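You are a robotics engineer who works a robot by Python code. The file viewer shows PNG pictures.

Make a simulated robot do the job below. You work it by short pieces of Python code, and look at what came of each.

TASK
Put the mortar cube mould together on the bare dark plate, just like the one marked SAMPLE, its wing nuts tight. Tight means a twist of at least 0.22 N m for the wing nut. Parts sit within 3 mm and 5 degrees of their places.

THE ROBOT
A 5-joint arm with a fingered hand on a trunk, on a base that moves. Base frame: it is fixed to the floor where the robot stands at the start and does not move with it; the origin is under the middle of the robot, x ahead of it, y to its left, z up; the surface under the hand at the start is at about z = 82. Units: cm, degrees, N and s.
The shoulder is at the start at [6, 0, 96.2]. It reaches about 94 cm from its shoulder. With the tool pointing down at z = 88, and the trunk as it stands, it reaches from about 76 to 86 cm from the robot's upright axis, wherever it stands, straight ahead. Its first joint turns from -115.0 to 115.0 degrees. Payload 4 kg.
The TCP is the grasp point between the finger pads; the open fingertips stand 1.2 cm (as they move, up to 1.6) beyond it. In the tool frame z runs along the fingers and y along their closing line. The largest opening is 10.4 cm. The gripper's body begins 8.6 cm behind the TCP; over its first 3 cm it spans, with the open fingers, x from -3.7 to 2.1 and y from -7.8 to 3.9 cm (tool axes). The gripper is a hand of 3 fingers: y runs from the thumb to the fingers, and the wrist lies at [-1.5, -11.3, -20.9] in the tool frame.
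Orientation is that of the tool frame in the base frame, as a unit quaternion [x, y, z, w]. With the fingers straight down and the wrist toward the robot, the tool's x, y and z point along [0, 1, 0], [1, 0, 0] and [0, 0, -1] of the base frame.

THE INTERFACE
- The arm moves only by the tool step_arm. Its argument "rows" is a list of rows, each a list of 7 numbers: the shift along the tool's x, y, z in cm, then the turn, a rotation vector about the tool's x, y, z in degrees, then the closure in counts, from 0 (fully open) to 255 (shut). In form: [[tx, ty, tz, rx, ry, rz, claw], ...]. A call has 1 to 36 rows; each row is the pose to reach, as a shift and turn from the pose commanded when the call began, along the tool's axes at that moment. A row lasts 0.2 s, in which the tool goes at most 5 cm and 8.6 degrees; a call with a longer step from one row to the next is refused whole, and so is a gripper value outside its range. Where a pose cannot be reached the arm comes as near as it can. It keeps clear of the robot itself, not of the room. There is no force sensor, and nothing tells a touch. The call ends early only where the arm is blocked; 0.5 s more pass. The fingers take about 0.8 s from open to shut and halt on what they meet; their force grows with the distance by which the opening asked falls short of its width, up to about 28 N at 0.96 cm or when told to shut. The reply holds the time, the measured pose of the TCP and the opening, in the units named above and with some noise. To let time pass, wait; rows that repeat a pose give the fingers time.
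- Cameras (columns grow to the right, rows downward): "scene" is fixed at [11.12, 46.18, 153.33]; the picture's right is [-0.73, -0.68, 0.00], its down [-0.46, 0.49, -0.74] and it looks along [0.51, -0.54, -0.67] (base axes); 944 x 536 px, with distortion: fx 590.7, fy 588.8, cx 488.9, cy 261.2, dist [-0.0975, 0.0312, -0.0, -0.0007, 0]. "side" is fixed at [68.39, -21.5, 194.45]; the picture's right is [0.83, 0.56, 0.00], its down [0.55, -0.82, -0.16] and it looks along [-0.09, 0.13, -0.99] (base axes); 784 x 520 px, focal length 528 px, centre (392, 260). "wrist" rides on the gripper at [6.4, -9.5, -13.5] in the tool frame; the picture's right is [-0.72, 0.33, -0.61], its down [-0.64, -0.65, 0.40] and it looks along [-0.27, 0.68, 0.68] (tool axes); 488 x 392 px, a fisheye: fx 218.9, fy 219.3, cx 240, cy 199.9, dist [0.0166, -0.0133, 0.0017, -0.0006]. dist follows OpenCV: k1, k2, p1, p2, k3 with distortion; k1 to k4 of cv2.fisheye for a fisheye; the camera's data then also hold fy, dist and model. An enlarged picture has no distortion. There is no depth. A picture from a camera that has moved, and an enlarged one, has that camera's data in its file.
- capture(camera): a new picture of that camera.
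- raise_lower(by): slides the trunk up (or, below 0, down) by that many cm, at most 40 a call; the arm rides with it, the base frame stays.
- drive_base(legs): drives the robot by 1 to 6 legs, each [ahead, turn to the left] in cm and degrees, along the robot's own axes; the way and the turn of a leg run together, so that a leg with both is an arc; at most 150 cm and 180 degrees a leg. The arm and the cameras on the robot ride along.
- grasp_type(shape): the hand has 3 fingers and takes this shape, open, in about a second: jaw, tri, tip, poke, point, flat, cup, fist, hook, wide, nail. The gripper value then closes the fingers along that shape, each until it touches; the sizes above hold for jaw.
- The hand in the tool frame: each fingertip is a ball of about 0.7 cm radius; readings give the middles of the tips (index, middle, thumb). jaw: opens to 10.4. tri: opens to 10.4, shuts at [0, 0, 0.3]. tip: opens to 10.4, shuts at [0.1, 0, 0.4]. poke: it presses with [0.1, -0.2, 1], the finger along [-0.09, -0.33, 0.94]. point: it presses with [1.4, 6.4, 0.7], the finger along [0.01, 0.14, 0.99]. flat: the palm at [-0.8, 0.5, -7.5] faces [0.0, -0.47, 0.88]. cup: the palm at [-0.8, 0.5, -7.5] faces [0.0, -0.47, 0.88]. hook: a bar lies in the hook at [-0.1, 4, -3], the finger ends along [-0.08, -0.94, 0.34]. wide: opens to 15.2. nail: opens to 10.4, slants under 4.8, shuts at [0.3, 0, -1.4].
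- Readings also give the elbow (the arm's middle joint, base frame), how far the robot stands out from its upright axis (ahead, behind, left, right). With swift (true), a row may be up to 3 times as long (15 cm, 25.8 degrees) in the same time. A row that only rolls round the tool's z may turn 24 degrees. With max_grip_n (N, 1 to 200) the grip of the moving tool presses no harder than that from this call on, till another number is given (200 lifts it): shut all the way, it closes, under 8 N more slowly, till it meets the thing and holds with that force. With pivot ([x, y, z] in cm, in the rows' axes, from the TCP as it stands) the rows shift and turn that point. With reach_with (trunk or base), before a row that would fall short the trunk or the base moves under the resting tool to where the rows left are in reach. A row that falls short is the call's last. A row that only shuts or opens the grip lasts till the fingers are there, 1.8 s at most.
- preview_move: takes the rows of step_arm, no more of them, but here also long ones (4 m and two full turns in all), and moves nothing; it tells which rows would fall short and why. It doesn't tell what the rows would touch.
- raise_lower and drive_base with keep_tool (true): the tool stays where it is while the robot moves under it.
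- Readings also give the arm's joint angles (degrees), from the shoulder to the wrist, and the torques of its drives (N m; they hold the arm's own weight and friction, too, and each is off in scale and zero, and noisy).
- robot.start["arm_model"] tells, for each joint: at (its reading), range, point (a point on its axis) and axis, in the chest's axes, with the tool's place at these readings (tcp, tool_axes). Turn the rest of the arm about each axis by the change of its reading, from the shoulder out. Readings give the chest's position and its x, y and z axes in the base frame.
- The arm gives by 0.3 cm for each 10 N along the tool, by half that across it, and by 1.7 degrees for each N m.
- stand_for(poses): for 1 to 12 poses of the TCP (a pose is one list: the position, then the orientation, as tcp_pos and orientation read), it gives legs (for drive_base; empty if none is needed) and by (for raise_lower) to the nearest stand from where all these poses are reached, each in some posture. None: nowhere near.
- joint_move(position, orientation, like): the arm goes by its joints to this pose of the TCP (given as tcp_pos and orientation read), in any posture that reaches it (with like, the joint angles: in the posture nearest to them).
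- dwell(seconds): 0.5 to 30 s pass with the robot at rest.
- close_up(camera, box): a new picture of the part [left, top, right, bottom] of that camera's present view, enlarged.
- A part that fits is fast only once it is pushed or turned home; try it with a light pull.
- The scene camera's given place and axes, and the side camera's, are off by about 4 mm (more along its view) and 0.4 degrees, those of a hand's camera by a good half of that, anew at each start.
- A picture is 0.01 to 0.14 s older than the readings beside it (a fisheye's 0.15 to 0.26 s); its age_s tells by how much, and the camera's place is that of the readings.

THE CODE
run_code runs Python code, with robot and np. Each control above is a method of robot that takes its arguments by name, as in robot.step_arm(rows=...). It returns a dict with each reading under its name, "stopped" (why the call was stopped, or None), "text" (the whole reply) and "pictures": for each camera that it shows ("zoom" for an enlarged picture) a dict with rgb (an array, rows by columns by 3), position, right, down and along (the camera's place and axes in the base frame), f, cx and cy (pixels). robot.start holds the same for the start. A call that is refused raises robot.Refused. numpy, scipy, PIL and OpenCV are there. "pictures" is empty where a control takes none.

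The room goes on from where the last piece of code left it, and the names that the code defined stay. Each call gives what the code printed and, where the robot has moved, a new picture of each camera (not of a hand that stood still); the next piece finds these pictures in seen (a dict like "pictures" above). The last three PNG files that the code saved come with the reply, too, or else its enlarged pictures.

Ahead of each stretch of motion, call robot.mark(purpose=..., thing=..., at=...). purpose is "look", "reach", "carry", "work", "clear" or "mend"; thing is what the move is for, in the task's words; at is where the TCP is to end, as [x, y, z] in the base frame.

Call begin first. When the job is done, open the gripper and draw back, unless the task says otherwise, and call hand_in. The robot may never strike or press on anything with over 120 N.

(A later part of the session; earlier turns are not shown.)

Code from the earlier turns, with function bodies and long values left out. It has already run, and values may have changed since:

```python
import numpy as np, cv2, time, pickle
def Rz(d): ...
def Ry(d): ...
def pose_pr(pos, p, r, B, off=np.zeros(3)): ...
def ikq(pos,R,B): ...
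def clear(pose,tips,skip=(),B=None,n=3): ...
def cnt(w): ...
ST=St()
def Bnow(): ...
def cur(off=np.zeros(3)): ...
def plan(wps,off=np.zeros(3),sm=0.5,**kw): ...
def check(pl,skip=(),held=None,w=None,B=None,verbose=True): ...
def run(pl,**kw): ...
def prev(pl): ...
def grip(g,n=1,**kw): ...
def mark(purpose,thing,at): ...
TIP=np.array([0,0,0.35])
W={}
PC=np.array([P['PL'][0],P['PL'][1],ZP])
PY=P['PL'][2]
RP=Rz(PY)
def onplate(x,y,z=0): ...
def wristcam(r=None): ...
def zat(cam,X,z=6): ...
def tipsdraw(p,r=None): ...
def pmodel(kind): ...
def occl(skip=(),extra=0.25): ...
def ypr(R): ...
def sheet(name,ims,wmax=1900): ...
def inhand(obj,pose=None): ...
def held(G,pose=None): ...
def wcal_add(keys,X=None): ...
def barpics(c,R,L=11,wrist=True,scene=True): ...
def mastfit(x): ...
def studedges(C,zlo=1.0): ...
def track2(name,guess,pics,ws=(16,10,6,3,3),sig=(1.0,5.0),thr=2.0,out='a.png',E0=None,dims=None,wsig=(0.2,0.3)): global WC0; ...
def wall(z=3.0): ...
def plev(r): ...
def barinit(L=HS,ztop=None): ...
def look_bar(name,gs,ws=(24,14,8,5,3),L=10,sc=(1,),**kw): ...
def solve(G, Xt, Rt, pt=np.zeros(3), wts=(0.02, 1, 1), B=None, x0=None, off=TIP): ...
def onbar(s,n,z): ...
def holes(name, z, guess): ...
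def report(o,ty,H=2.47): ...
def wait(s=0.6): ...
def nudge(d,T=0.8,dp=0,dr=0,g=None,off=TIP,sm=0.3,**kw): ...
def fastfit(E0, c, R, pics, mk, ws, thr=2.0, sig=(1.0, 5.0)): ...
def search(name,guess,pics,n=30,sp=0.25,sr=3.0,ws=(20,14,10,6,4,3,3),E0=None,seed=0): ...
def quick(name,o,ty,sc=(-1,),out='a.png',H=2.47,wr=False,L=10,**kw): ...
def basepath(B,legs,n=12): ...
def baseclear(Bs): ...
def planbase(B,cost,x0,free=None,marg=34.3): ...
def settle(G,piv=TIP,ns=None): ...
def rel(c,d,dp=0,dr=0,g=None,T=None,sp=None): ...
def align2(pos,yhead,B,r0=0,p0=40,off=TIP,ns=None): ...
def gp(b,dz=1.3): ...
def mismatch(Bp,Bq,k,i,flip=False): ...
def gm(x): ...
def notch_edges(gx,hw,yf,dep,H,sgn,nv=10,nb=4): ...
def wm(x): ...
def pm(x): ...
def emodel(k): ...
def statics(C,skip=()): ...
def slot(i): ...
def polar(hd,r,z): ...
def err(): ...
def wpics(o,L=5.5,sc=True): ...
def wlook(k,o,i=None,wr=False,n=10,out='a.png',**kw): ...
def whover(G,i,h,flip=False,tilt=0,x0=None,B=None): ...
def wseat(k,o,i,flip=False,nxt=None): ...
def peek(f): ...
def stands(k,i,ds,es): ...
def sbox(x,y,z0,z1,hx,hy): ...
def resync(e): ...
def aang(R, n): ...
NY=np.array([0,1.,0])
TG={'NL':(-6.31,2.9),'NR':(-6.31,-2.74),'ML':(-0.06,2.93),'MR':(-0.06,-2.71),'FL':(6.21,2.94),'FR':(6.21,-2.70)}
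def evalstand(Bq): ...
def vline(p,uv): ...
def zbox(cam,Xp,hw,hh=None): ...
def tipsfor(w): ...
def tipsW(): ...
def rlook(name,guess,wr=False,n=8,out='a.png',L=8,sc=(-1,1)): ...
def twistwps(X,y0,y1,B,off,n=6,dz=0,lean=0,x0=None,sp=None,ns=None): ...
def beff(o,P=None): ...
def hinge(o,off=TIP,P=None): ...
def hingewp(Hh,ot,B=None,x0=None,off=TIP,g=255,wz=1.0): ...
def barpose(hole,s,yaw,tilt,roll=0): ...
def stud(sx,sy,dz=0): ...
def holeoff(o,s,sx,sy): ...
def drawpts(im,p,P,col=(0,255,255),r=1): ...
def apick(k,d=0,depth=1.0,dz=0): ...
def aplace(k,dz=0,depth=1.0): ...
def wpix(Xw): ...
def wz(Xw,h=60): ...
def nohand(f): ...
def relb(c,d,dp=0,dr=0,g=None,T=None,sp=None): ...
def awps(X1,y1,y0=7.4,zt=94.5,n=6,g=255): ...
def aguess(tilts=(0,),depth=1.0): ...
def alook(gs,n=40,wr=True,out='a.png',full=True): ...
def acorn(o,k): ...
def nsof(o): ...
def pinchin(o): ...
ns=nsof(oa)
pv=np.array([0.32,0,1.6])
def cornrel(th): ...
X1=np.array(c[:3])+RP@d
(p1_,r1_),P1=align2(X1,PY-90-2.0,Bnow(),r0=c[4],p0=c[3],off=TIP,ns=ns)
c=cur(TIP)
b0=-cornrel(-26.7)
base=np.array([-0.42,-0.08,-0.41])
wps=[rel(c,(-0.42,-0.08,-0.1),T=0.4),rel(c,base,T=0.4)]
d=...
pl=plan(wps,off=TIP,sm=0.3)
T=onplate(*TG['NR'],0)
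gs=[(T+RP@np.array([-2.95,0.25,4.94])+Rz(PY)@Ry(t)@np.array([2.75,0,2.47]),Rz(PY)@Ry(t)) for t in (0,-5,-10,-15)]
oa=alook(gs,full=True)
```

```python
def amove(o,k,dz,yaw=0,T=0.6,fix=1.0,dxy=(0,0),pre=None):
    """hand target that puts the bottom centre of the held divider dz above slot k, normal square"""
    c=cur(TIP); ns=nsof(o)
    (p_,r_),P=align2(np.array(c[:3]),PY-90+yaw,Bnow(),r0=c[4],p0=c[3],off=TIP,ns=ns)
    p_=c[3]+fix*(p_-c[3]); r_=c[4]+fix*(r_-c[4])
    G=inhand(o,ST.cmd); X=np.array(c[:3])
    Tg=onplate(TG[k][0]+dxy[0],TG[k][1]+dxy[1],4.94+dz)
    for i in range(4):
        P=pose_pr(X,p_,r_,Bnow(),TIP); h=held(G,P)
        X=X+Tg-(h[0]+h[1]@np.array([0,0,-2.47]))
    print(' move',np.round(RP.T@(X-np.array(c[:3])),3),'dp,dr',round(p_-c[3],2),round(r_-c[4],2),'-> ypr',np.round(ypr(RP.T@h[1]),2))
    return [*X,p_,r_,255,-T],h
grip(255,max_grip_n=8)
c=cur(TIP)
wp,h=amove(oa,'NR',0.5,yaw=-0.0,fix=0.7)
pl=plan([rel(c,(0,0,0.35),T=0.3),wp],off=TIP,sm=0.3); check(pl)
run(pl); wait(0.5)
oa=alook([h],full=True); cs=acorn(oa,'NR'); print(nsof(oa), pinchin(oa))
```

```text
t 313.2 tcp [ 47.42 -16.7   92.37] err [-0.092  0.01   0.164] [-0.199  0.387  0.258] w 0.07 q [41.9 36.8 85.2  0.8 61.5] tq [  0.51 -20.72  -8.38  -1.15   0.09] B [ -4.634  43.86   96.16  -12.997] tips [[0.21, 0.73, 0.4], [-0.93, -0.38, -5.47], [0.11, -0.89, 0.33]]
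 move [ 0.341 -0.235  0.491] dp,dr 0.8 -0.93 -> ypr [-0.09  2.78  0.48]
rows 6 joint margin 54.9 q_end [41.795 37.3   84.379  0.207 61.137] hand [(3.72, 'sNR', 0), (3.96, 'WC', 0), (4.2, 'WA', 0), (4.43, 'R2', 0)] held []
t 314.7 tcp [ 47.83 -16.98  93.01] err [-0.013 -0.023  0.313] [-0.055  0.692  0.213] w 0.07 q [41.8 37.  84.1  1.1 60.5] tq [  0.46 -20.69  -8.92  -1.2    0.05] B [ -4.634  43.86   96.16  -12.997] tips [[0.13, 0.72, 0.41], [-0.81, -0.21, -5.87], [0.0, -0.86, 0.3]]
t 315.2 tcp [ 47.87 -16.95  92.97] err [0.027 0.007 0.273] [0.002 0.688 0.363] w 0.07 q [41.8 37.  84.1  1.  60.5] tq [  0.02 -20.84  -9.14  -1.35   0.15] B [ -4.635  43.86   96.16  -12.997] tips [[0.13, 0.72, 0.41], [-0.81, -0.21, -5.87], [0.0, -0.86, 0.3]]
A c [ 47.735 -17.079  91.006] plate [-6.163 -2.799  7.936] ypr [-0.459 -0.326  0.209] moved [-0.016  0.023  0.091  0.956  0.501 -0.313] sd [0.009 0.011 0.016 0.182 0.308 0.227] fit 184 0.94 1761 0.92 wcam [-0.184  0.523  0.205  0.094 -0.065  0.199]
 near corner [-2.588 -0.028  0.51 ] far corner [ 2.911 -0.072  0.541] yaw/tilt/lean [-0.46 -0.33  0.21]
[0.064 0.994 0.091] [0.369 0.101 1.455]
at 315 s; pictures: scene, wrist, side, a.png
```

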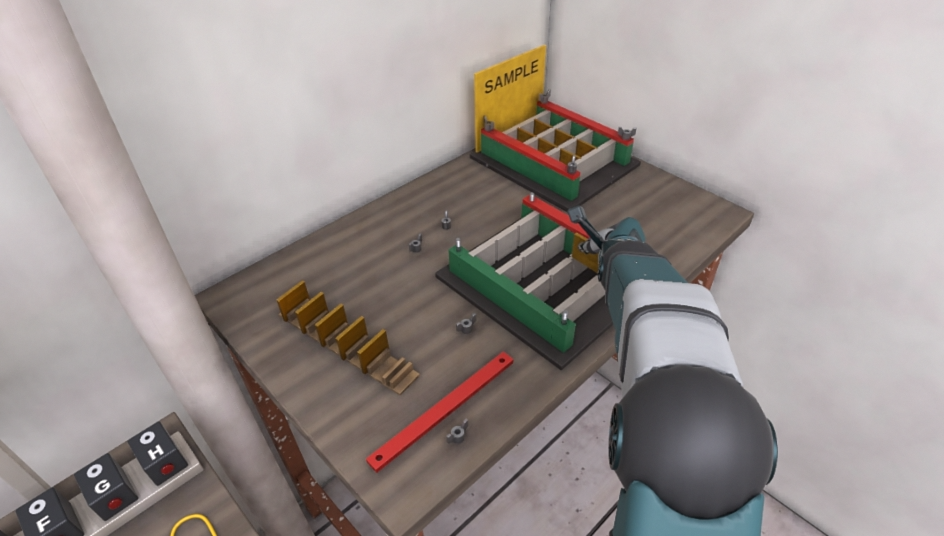

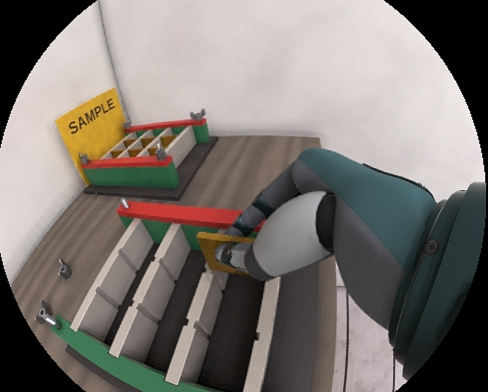

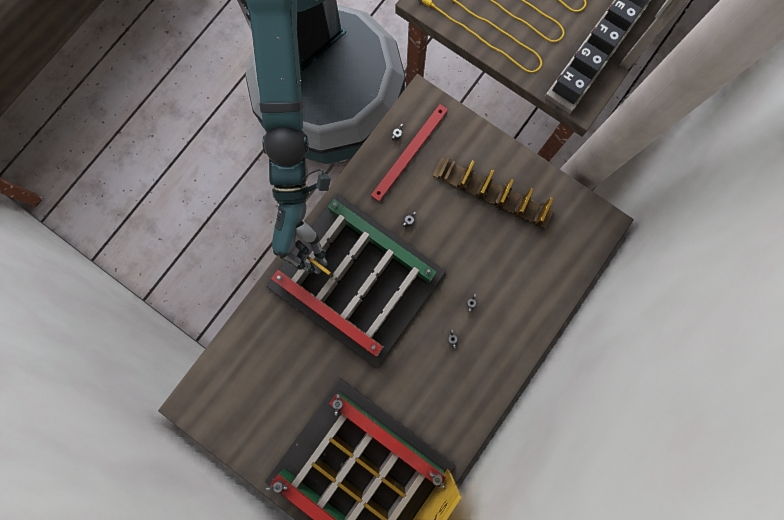

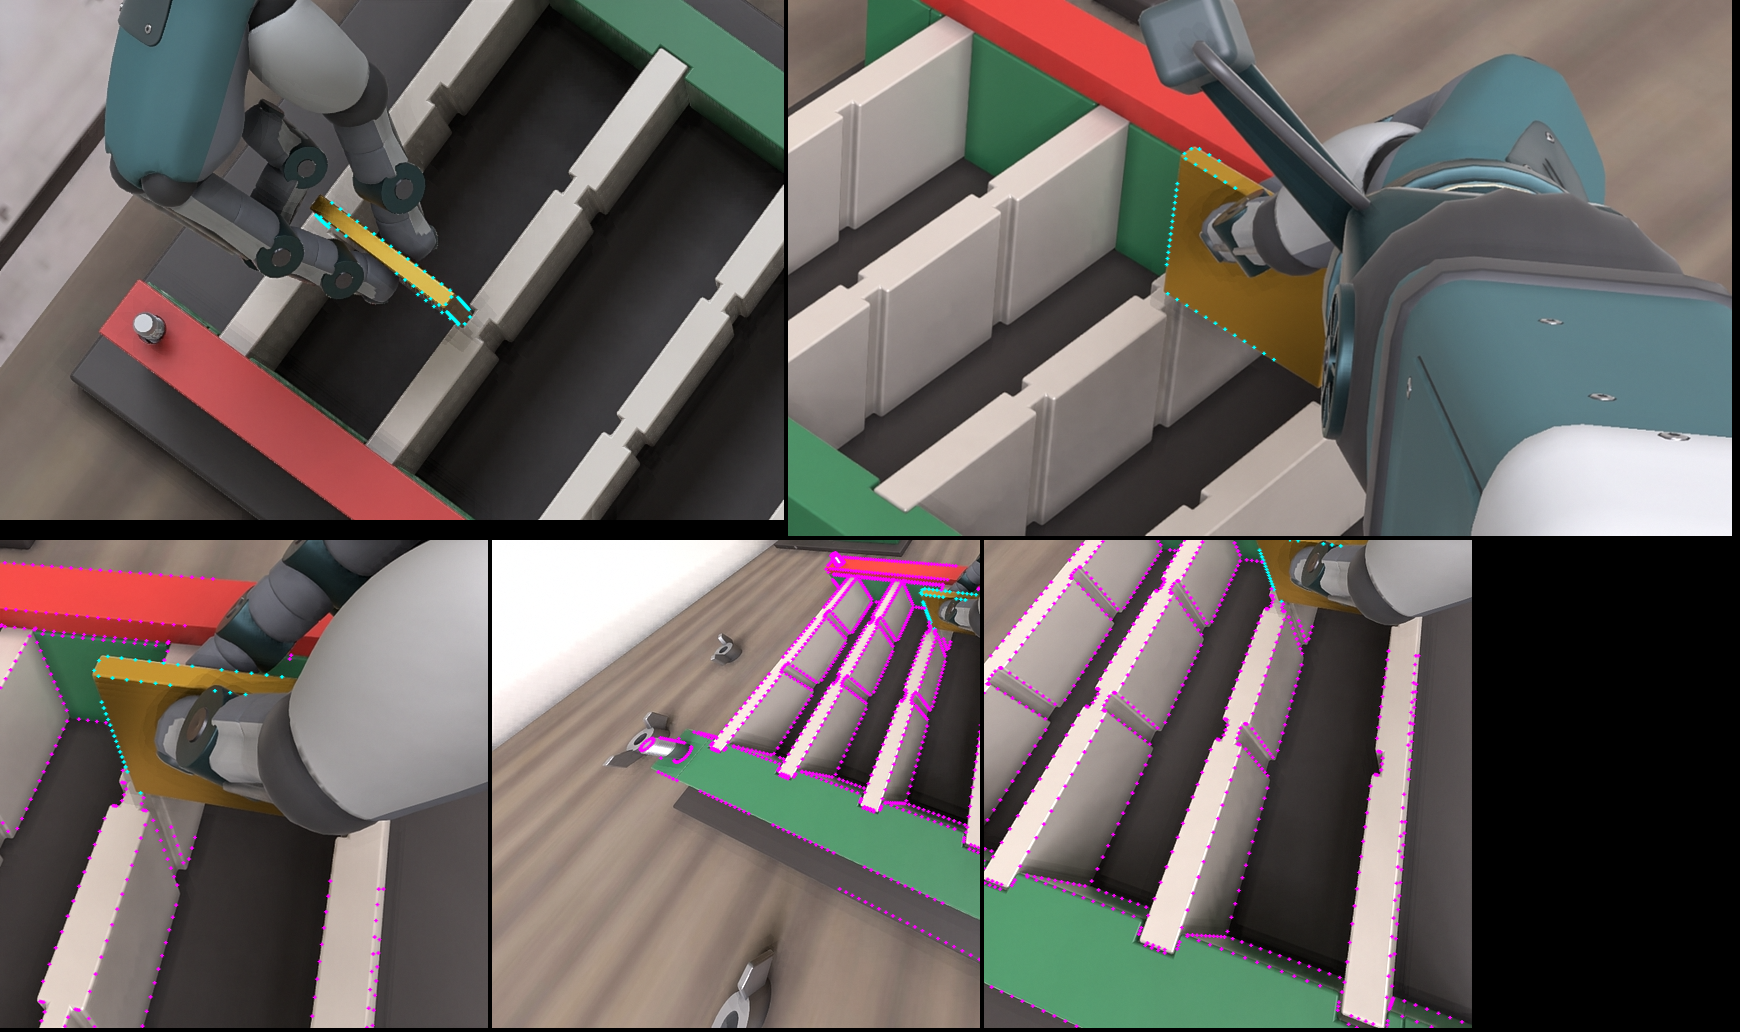

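```python
SL={}
for row_,(wn,wf) in {'N':('WA','WC'),'M':('WC','WD'),'F':('WD','WB')}.items():
    for sd,sy in (('L',1),('R',-1)):
        g_=[]
        for wk in (wn,wf):
            c0,R0,h_=W[wk]; ax=R0[:,0]*np.sign((RP.T@R0[:,0])[1])
            g_.append((RP.T@(c0+ax*sy*2.82-np.array([PC[0],PC[1],0])[:3]))[:2])
        g_=np.array(g_); m=g_.mean(0); yw=np.degrees(np.arctan2(g_[1,1]-g_[0,1],g_[1,0]-g_[0,0]))
        SL[row_+sd]=(m,yw,g_[1,0]-g_[0,0]); TG[row_+sd]=tuple(m)
print(SL, W['WA'][2])
def acorn(o,k):
    m,yw,_=SL[k]; T=onplate(m[0],m[1],0); R=RP@Rz(yw); out=[]
    for s in (-1,1):
        q=R.T@(o[0]+o[1]@np.array([s*2.75,0,-2.47])-T); q[2]-=4.94; q[0]-=s*2.75
        out.append(q)
    print(' near corner off',np.round(out[0],3),'far corner off',np.round(out[1],3),'yaw/tilt/lean',np.round(ypr(R.T@o[1]),2))
    return out
acorn(oa,'NR')
wp,h=amove(oa,'NR',0.3,yaw=SL['NR'][1],dxy=(-0.03,0),T=0.6)
wp2=list(wp); wp2[2]-=0.95; wp2[6]=-0.8
pl=plan([wp,wp2],off=TIP,sm=0.2); check(pl)
run(pl); wait(0.5)
oa=alook([(h[0]-[0,0,0.95],h[1]),(h[0]-[0,0,0.3],h[1])],full=True); cs=acorn(oa,'NR'); print(nsof(oa), pinchin(oa))
```

```text
{'NL': (array([-6.326,  2.905]), np.float64(0.8567590069294554), np.float64(6.251718919893625)), 'NR': (array([-6.3  , -2.735]), np.float64(0.8568621196645455), np.float64(6.250537487694185)), 'ML': (array([-0.076,  2.932]), np.float64(-0.3776821431892969), np.float64(6.249477611928992)), 'MR': (array([-0.051, -2.708]), np.float64(-0.37773123072882026), np.float64(6.248985855549138)), 'FL': (array([6.203, 2.937]), np.float64(0.48092684853689305), np.float64(6.308281444136499)), 'FR': (array([ 6.217, -2.703]), np.float64(0.4820941221746346), np.float64(6.2870747660425925))} [8.545 0.59  2.47 ]
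 near corner off [0.152 0.006 0.51 ] far corner off [ 0.15  -0.121  0.541] yaw/tilt/lean [-1.32 -0.33  0.21]
 move [-0.02   0.08  -0.244] dp,dr -1.29 -2.42 -> ypr [0.88 2.08 0.  ]
rows 8 joint margin 55.3 q_end [41.751 38.273 83.767  1.141 58.72 ] hand [(3.12, 'WC', 7), (3.36, 'sNR', 7), (3.75, 'WA', 7), (3.85, 'R2', 7)] held []
t 317.1 tcp [ 47.84 -16.73  91.84] err [0.004 0.152 0.327] [-0.271  0.366  0.275] w 0.07 q [41.8 37.9 84.   1.3 58.4] tq [  0.56 -20.62  -8.62  -1.3    0.1 ] B [ -4.635  43.86   96.16  -12.997] tips [[0.13, 0.72, 0.41], [-0.81, -0.21, -5.87], [0.0, -0.86, 0.3]]
t 317.6 tcp [ 47.85 -16.74  91.83] err [0.014 0.142 0.317] [-0.271  0.366  0.275] w 0.07 q [41.8 37.9 84.   1.3 58.4] tq [  0.43 -21.42  -8.86  -1.23   0.12] B [ -4.635  43.86   96.16  -12.997] tips [[0.13, 0.72, 0.41], [-0.81, -0.21, -5.87], [0.0, -0.86, 0.3]]
A c [ 47.634 -16.958  89.772] plate [-6.268 -2.681  6.702] ypr [ 1.169  1.7   -0.384] moved [ 0.02  -0.046 -0.136 -1.413 -0.894  0.446] sd [0.01  0.012 0.017 0.208 0.304 0.202] fit 174 0.97 1658 0.93 wcam [-0.076  0.414  0.312  0.353 -0.05   0.177]
 near corner off [-0.039  0.021 -0.625] far corner off [-0.041  0.051 -0.788] yaw/tilt/lean [ 0.31  1.7  -0.38]
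[0.073 0.993 0.09 ] [0.404 0.037 1.509]
at 318 s; pictures: scene, wrist, side, a.png
```

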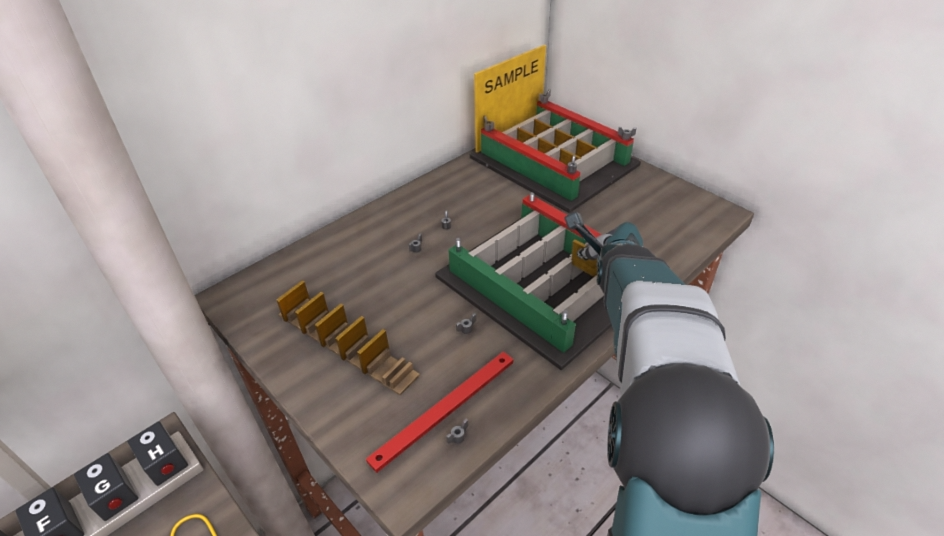

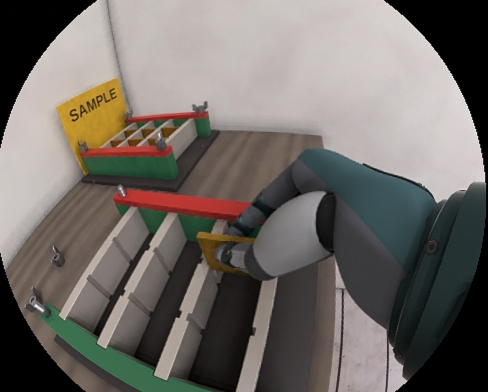

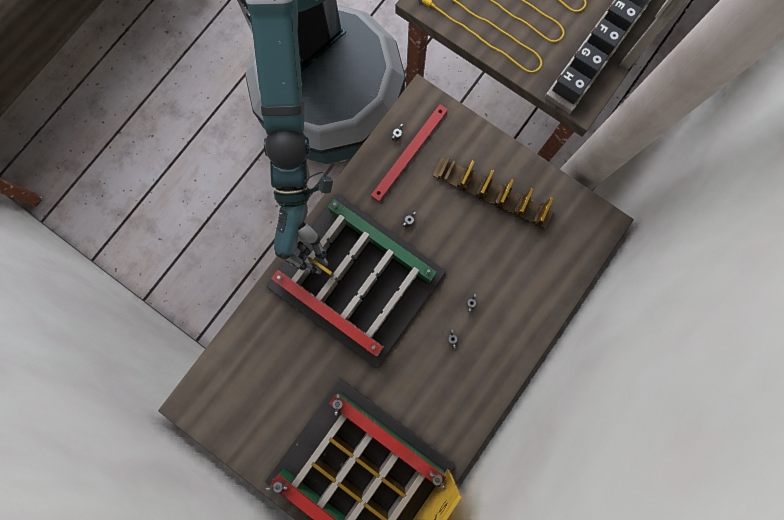

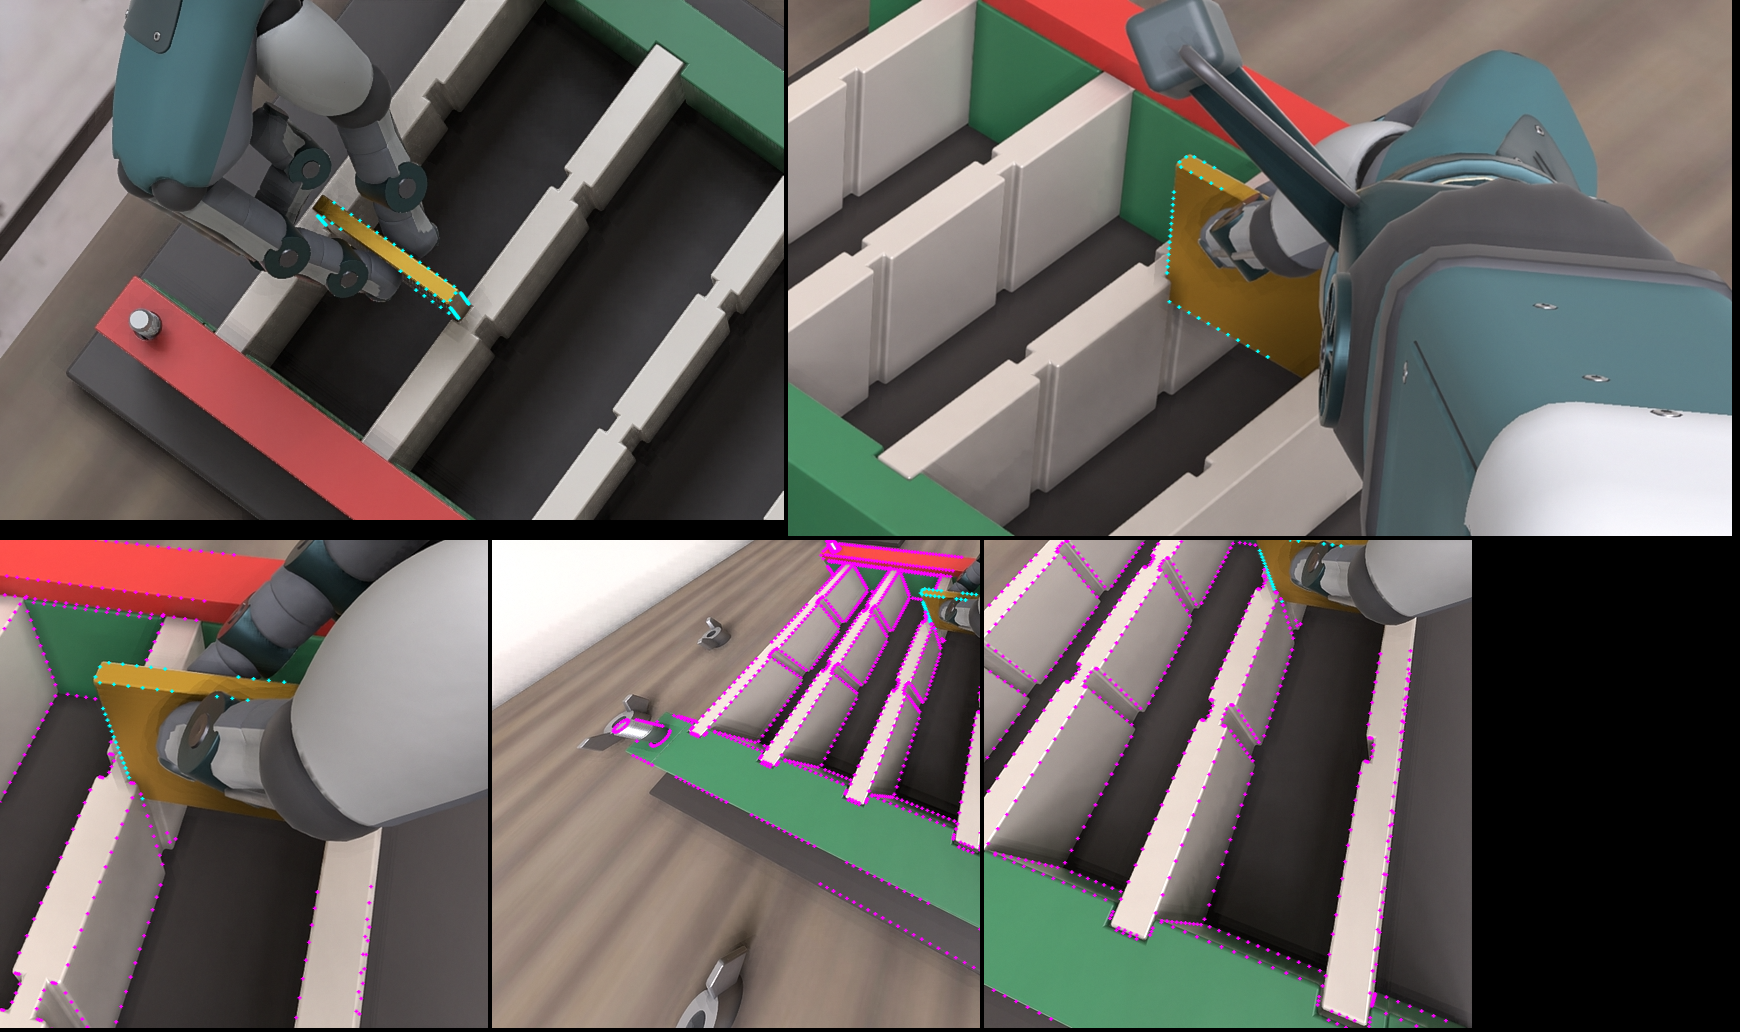

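```python
c=cur(TIP)
for dz in (3.4,3.6,3.8,4.0,4.2):
    P=pose_pr(np.array(c[:3])+RP@np.array([-0.08,-0.03,-dz]),c[3],c[4],Bnow(),TIP)
    print(dz,clear(P,tipsfor(0.4)),clear(P,tipsfor(1.8)))
```

```text
3.4 [(0.79, 'WA'), (1.32, 'WC'), (1.34, 'R2')] [(0.79, 'WA'), (1.25, 'WC'), (1.34, 'R2')]
3.6 [(0.59, 'WA'), (1.26, 'R2'), (1.32, 'WC')] [(0.59, 'WA'), (1.25, 'WC'), (1.26, 'R2')]
3.8 [(0.39, 'WA'), (1.21, 'R2'), (1.32, 'WC')] [(0.39, 'WA'), (1.21, 'R2'), (1.25, 'WC')]
4.0 [(0.19, 'WA'), (1.17, 'R2'), (1.33, 'WC')] [(0.19, 'WA'), (1.17, 'R2'), (1.25, 'WC')]
4.2 [(-0.01, 'WA'), (1.15, 'R2'), (1.33, 'WC')] [(-0.01, 'WA'), (1.15, 'R2'), (1.26, 'WC')]
at 318 s; pictures: none, as the robot has not moved
```

```python
c=cur(TIP)
pl=plan([rel(c,(-0.08,-0.03,-1.0),T=0.6),rel(c,(-0.08,-0.03,-3.85),T=1.2)],off=TIP,sm=0.3)
run(pl,max_grip_n=4)
mark('clear','amber divider',[47.6,-17,92])
grip(cnt(1.9))
T=onplate(*TG['NR'],2.47)
oa=alook([(T,RP@Rz(SL['NR'][1])),(T+[0,0,0.4],RP@Rz(SL['NR'][1]))],full=True); cs=acorn(oa,'NR')
```

```text
t 320.1 tcp [ 47.71 -16.76  87.9 ] err [-0.045  0.148  0.237] [-0.189  0.253  0.13 ] w 0.03 q [41.9 41.  85.5 -3.2 58.3] tq [  0.16 -21.33  -7.94  -1.26   0.1 ] B [ -4.636  43.86   96.16  -12.997] tips [[0.08, 0.68, 0.5], [-0.87, -0.26, -5.66], [0.0, -0.86, 0.3]]
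t 321.4 tcp [ 47.72 -16.75  87.93] err [-0.035  0.158  0.267] [-0.189  0.253  0.13 ] w 2.08 q [41.9 41.  85.5 -3.2 58.3] tq [  0.36 -20.58  -7.87  -0.97   0.05] B [ -4.636  43.86   96.16  -12.996] tips [[-0.03, 1.66, 0.42], [-0.81, -0.26, -4.84], [-0.03, -1.82, 0.3]]
A c [ 47.655 -17.133  85.566] plate [-6.24  -2.855  2.496] ypr [ 0.882  0.833 -3.641] moved [ 0.025 -0.022  0.363 -0.137  0.589 -0.062] sd [0.022 0.011 0.014 0.21  0.494 0.283] fit 109 0.96 1225 0.91 wcam [ 0.055  0.558  0.19   0.225 -0.182  0.094]
 near corner off [ 0.023 -0.28  -4.869] far corner off [ 0.023 -0.277 -4.949] yaw/tilt/lean [ 0.02  0.83 -3.64]
at 321 s; pictures: scene, wrist, side, a.png
```

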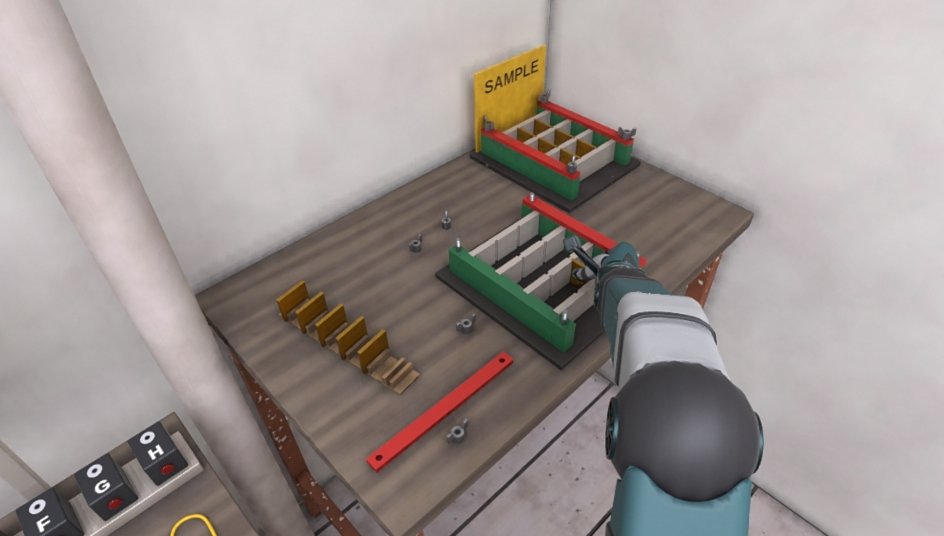

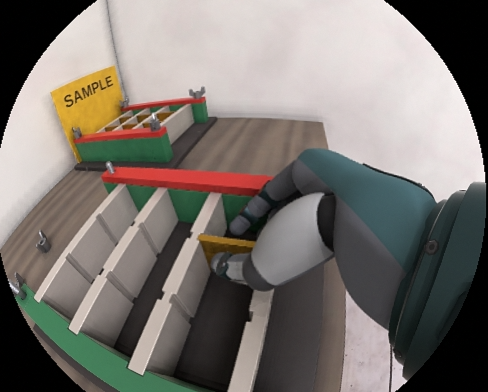

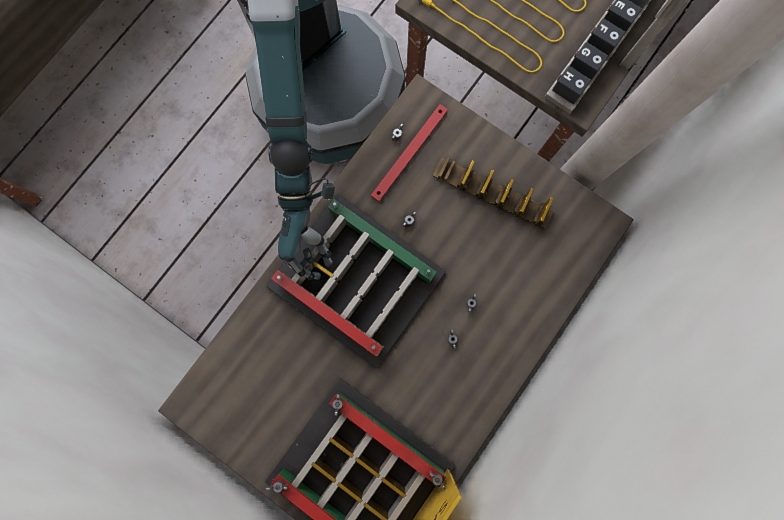

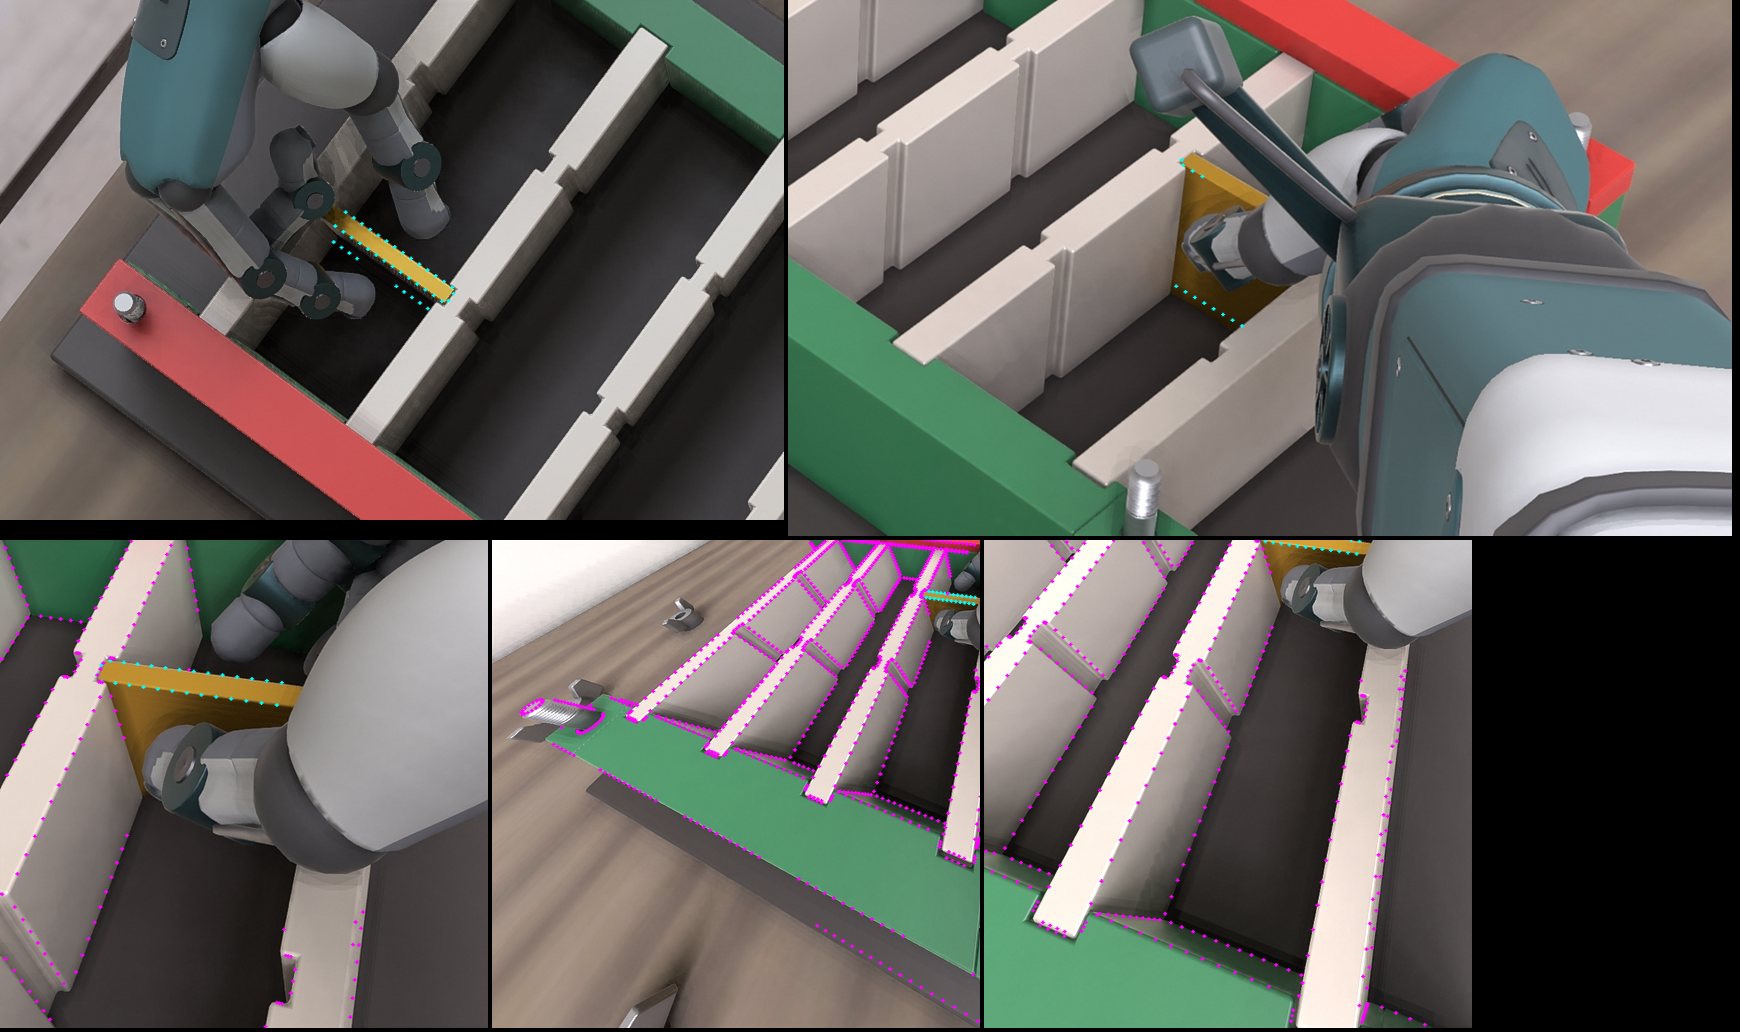

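```python
W['aNR']=(onplate(*TG['NR'],2.47),RP@Rz(SL['NR'][1]),W['A1'][2])
def apick2(k,d,skew,e=(0.33,-0.05,0.15)):
    c0,R0,h=W[k]
    X=c0+R0[:,0]*d+np.array([0,0,1.46])+np.array(e)
    pr,P=align2(X,7.4+skew,Bnow(),r0=-35,p0=45,off=TIP,ns=NY)
    return X,pr,P
def gopick(k,d,skew,e=(0.33,-0.05,0.15),go=True,up=(-0.6,0,3.0)):
    X,pr,P=apick2(k,d,skew,e)
    c=cur(TIP); g2=cnt(2.2)
    m=(np.array(c[:3])+X)/2
    wps=[rel(c,(-0.2,0,1.0),sp=0.5), rel(c,(up[0],0.5,max(up[2],91.5-c[2]))),
         [m[0],m[1],94.0,(c[3]+pr[0])/2-6,(c[4]+pr[1])/2,g2],
         [X[0],X[1]-0.8,X[2]+5.0,pr[0],pr[1],g2],[X[0],X[1],X[2]+2.2,pr[0],pr[1],g2,0.6],[*X,pr[0],pr[1],g2,0.3]]
    pl=plan(wps,off=TIP,om=40)
    check(pl); 
    if go:
        mark('reach','amber divider',list(X)); run(pl)
        poff(k)
    return pl
def poff(k):
    c0,R0,h=W[k]; t=tipsW()[[0,2]].mean(0); v=R0.T@(t-c0); print(' pinch (reading) in divider frame',np.round(v,3)); return v
pl=gopick('A1',-0.6,5,go=False); prev(pl)
```

```text
rows 24 joint margin 45.2 q_end [  8.97   30.499  95.77    6.931 -44.973] hand [(0.26, 'A2', 23), (0.45, 'A1', 22), (0.53, 'aNR', 0), (0.8, 'WA', 0), (1.33, 'WC', 0)] held []
every row is in reach
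at 321 s; pictures: scene, wrist, side
```

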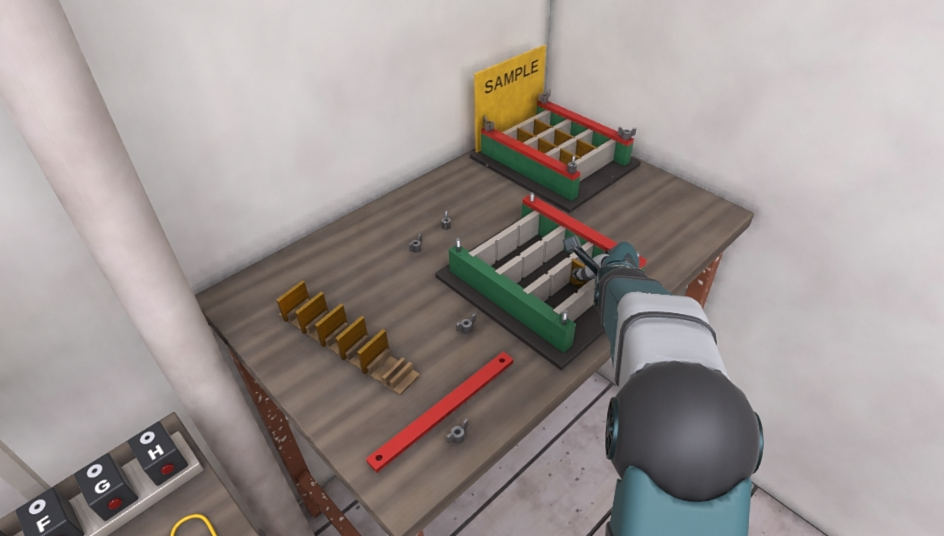

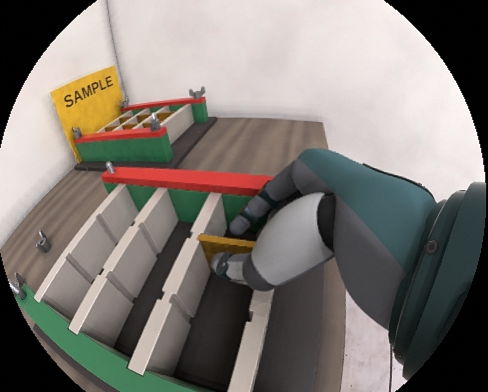

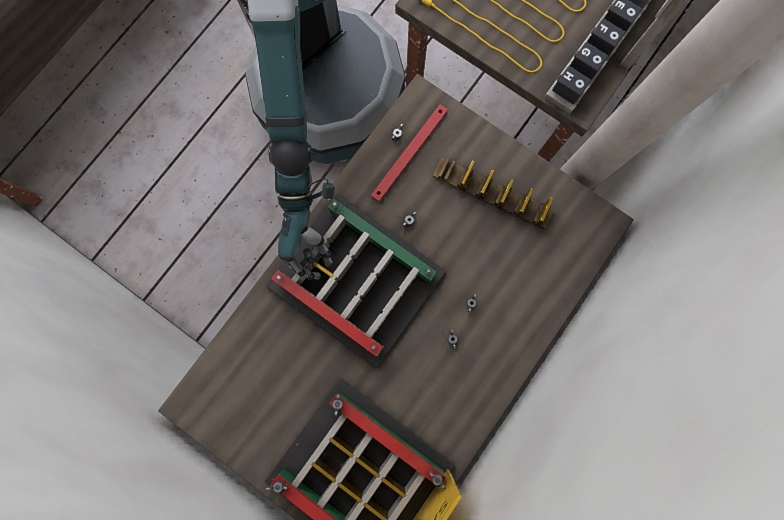

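```python
pl=gopick('A1',-0.6,5)
pa=zat('side',W['A1'][0]+[0,0,2],6); pb=wz(W['A1'][0]+[0,0,1],55)
sheet('a.png',[tipsdraw(pa),pb['rgb']])
```

```text
rows 24 joint margin 45.2 q_end [  8.97   30.499  95.77    6.931 -44.973] hand [(0.26, 'A2', 23), (0.45, 'A1', 22), (0.53, 'aNR', 0), (0.8, 'WA', 0), (1.33, 'WC', 0)] held []
t 326.5 tcp [61.68 16.58 86.9 ] err [-0.175  0.084  0.063] [-0.216  0.304  0.315] w 2.13 q [  8.9  30.1  96.4   6.9 -45.4] tq [  0.19 -17.68  -7.34  -0.86   0.14] B [ -4.636  43.861  96.16  -12.996] tips [[0.07, 1.85, 0.4], [-0.81, -0.26, -4.84], [0.01, -1.89, 0.33]]
 pinch (reading) in divider frame [-0.561 -0.132  1.64 ]
at 327 s; pictures: scene, wrist, side, a.png
```

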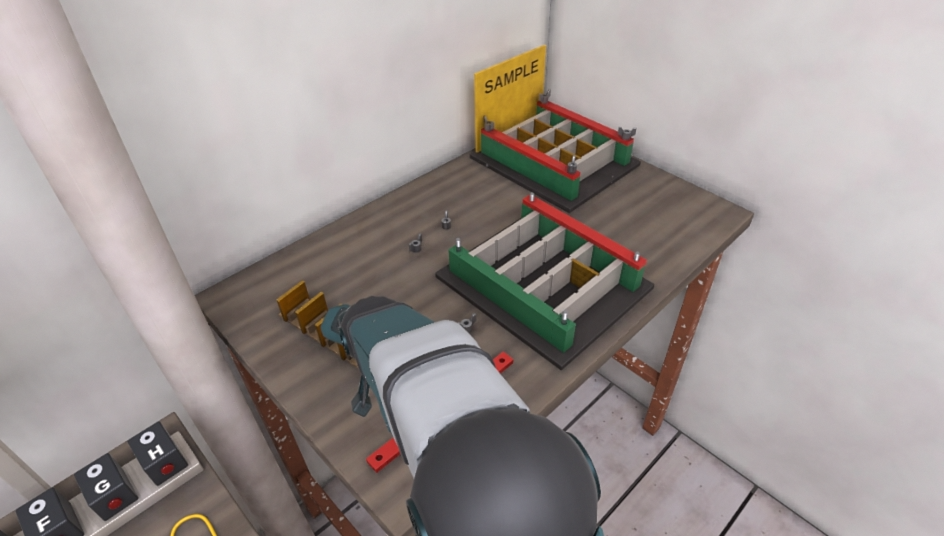

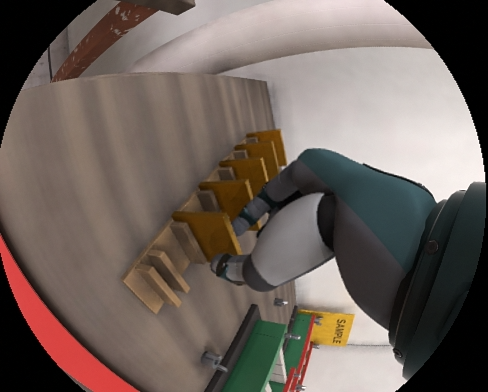

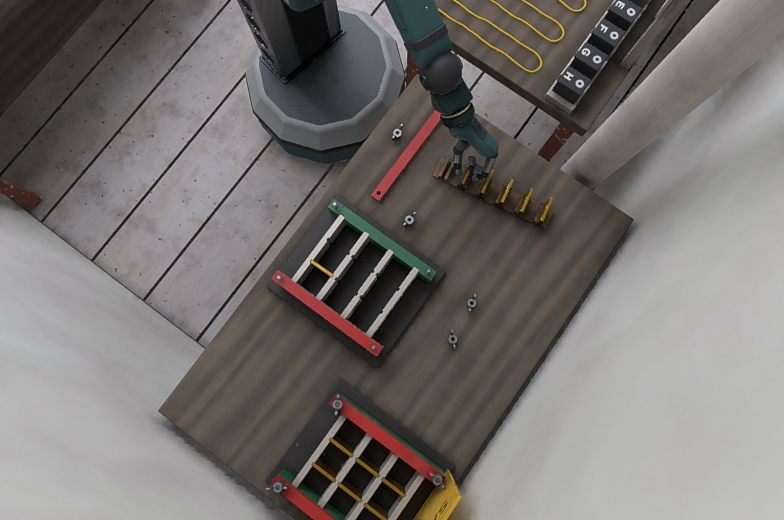

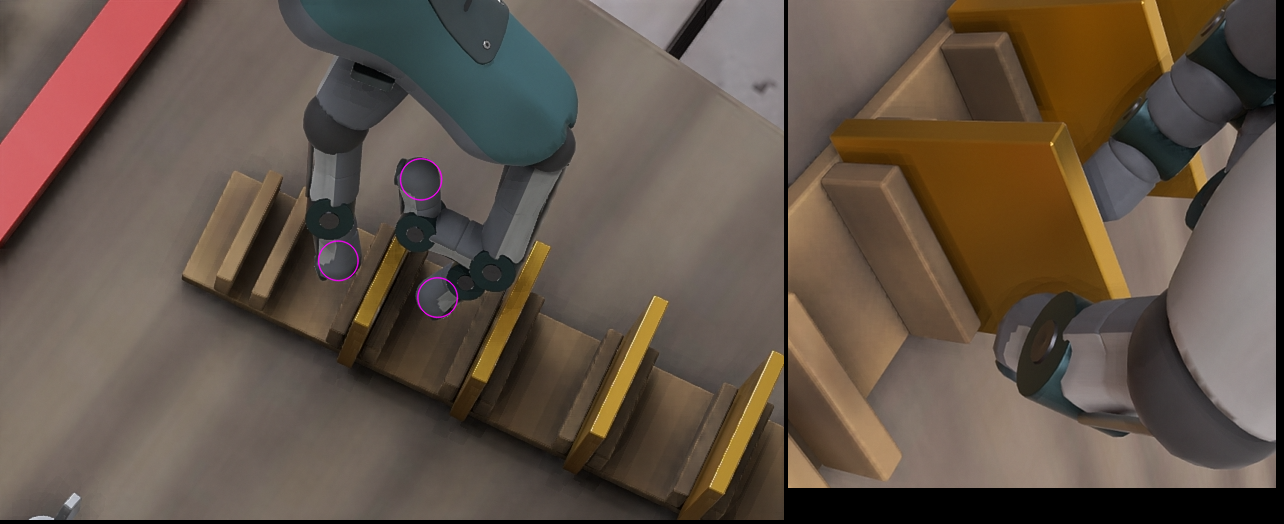

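```python
def acarry(k,slot,ns,y0,px=-0.25,dz=1.0,N=2,go=True,zt=94.3,n=6):
    m,yw,_=SL[slot]
    X1=onplate(m[0]+px,m[1]+0.07,4.94+dz+3.97)
    c=cur(TIP); X0=np.array(c[:3]); p,r=c[3:5]
    wps=[[*(X0+[0,0,0.5]),p,r,255,-0.4],[*(X0+[0,0,2.8]),p,r,255,-0.6]]
    y1=PY-90+yw
    for i in range(1,n+1):
        s=i/n
        X=X0+(X1-X0)*np.array([s,s,0]); X[2]=X1[2] if i==n else (zt if s>0.3 else zt-1.2)
        if i==n-1: X[2]=min(zt,X1[2]+1.2)
        u=min(1,s*n/(n-1.0))
        nn=NY*(1-u)+np.array(ns)*u; nn=nn/np.linalg.norm(nn)
        (p,r),P=align2(X,y0+(y1-y0)*u-(0 if i==n else 0),Bnow(),r0=r,p0=p,off=TIP,ns=nn)
        wps.append([*X,p,r,255]+([0.7] if i==n else []))
    for w in wps[2:]: print(np.round(w,1))
    sv=W.pop(k); g0=ST.g; ST.g=255
    pl=plan(wps,off=TIP,om=36); check(pl); ST.g=g0
    print(' final lean',np.degrees(np.arccos(-P[1][2,2])))
    if not go:
        W[k]=sv; return pl
    grip(255,max_grip_n=N)
    mark('carry','amber divider',list(X1-[0,0,5.5]))
    run(pl); wait(0.5)
    gs=aguess((0,6,-6,12,-12,-20,20))
    gs=[(g[0]+RP@np.array([0.25,0.15,0]),g[1]) for g in gs]
    o=alook(gs,n=80); acorn(o,slot); print(' ns',nsof(o),'pinch',pinchin(o))
    return o
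pl=acarry('A1','NL',(0.035,1,0.045),12.4,go=False); prev(pl)
```

```text
[ 59.5  11.7  93.1  40.2 -24.1 255. ]
[ 57.1   7.1  94.3  38.1  -4.4 255. ]
[ 54.7   2.5  94.3  39.4  15.7 255. ]
[ 52.3  -2.1  94.3  44.8  37.4 255. ]
[ 49.9  -6.7  94.2  60.4  64.6 255. ]
[ 47.6 -11.3  93.   55.1  57.4 255.    0.7]
rows 29 joint margin 43.6 q_end [39.457 29.936 93.601  1.406 57.367] hand [(1.34, 'A2', 0), (1.93, 'rack', 0), (3.93, 'table', 0), (4.65, 'A3', 0), (4.77, 'WA', 28)] held []
 final lean 43.66453613714489
every row is in reach
at 327 s; pictures: scene, wrist, side
```

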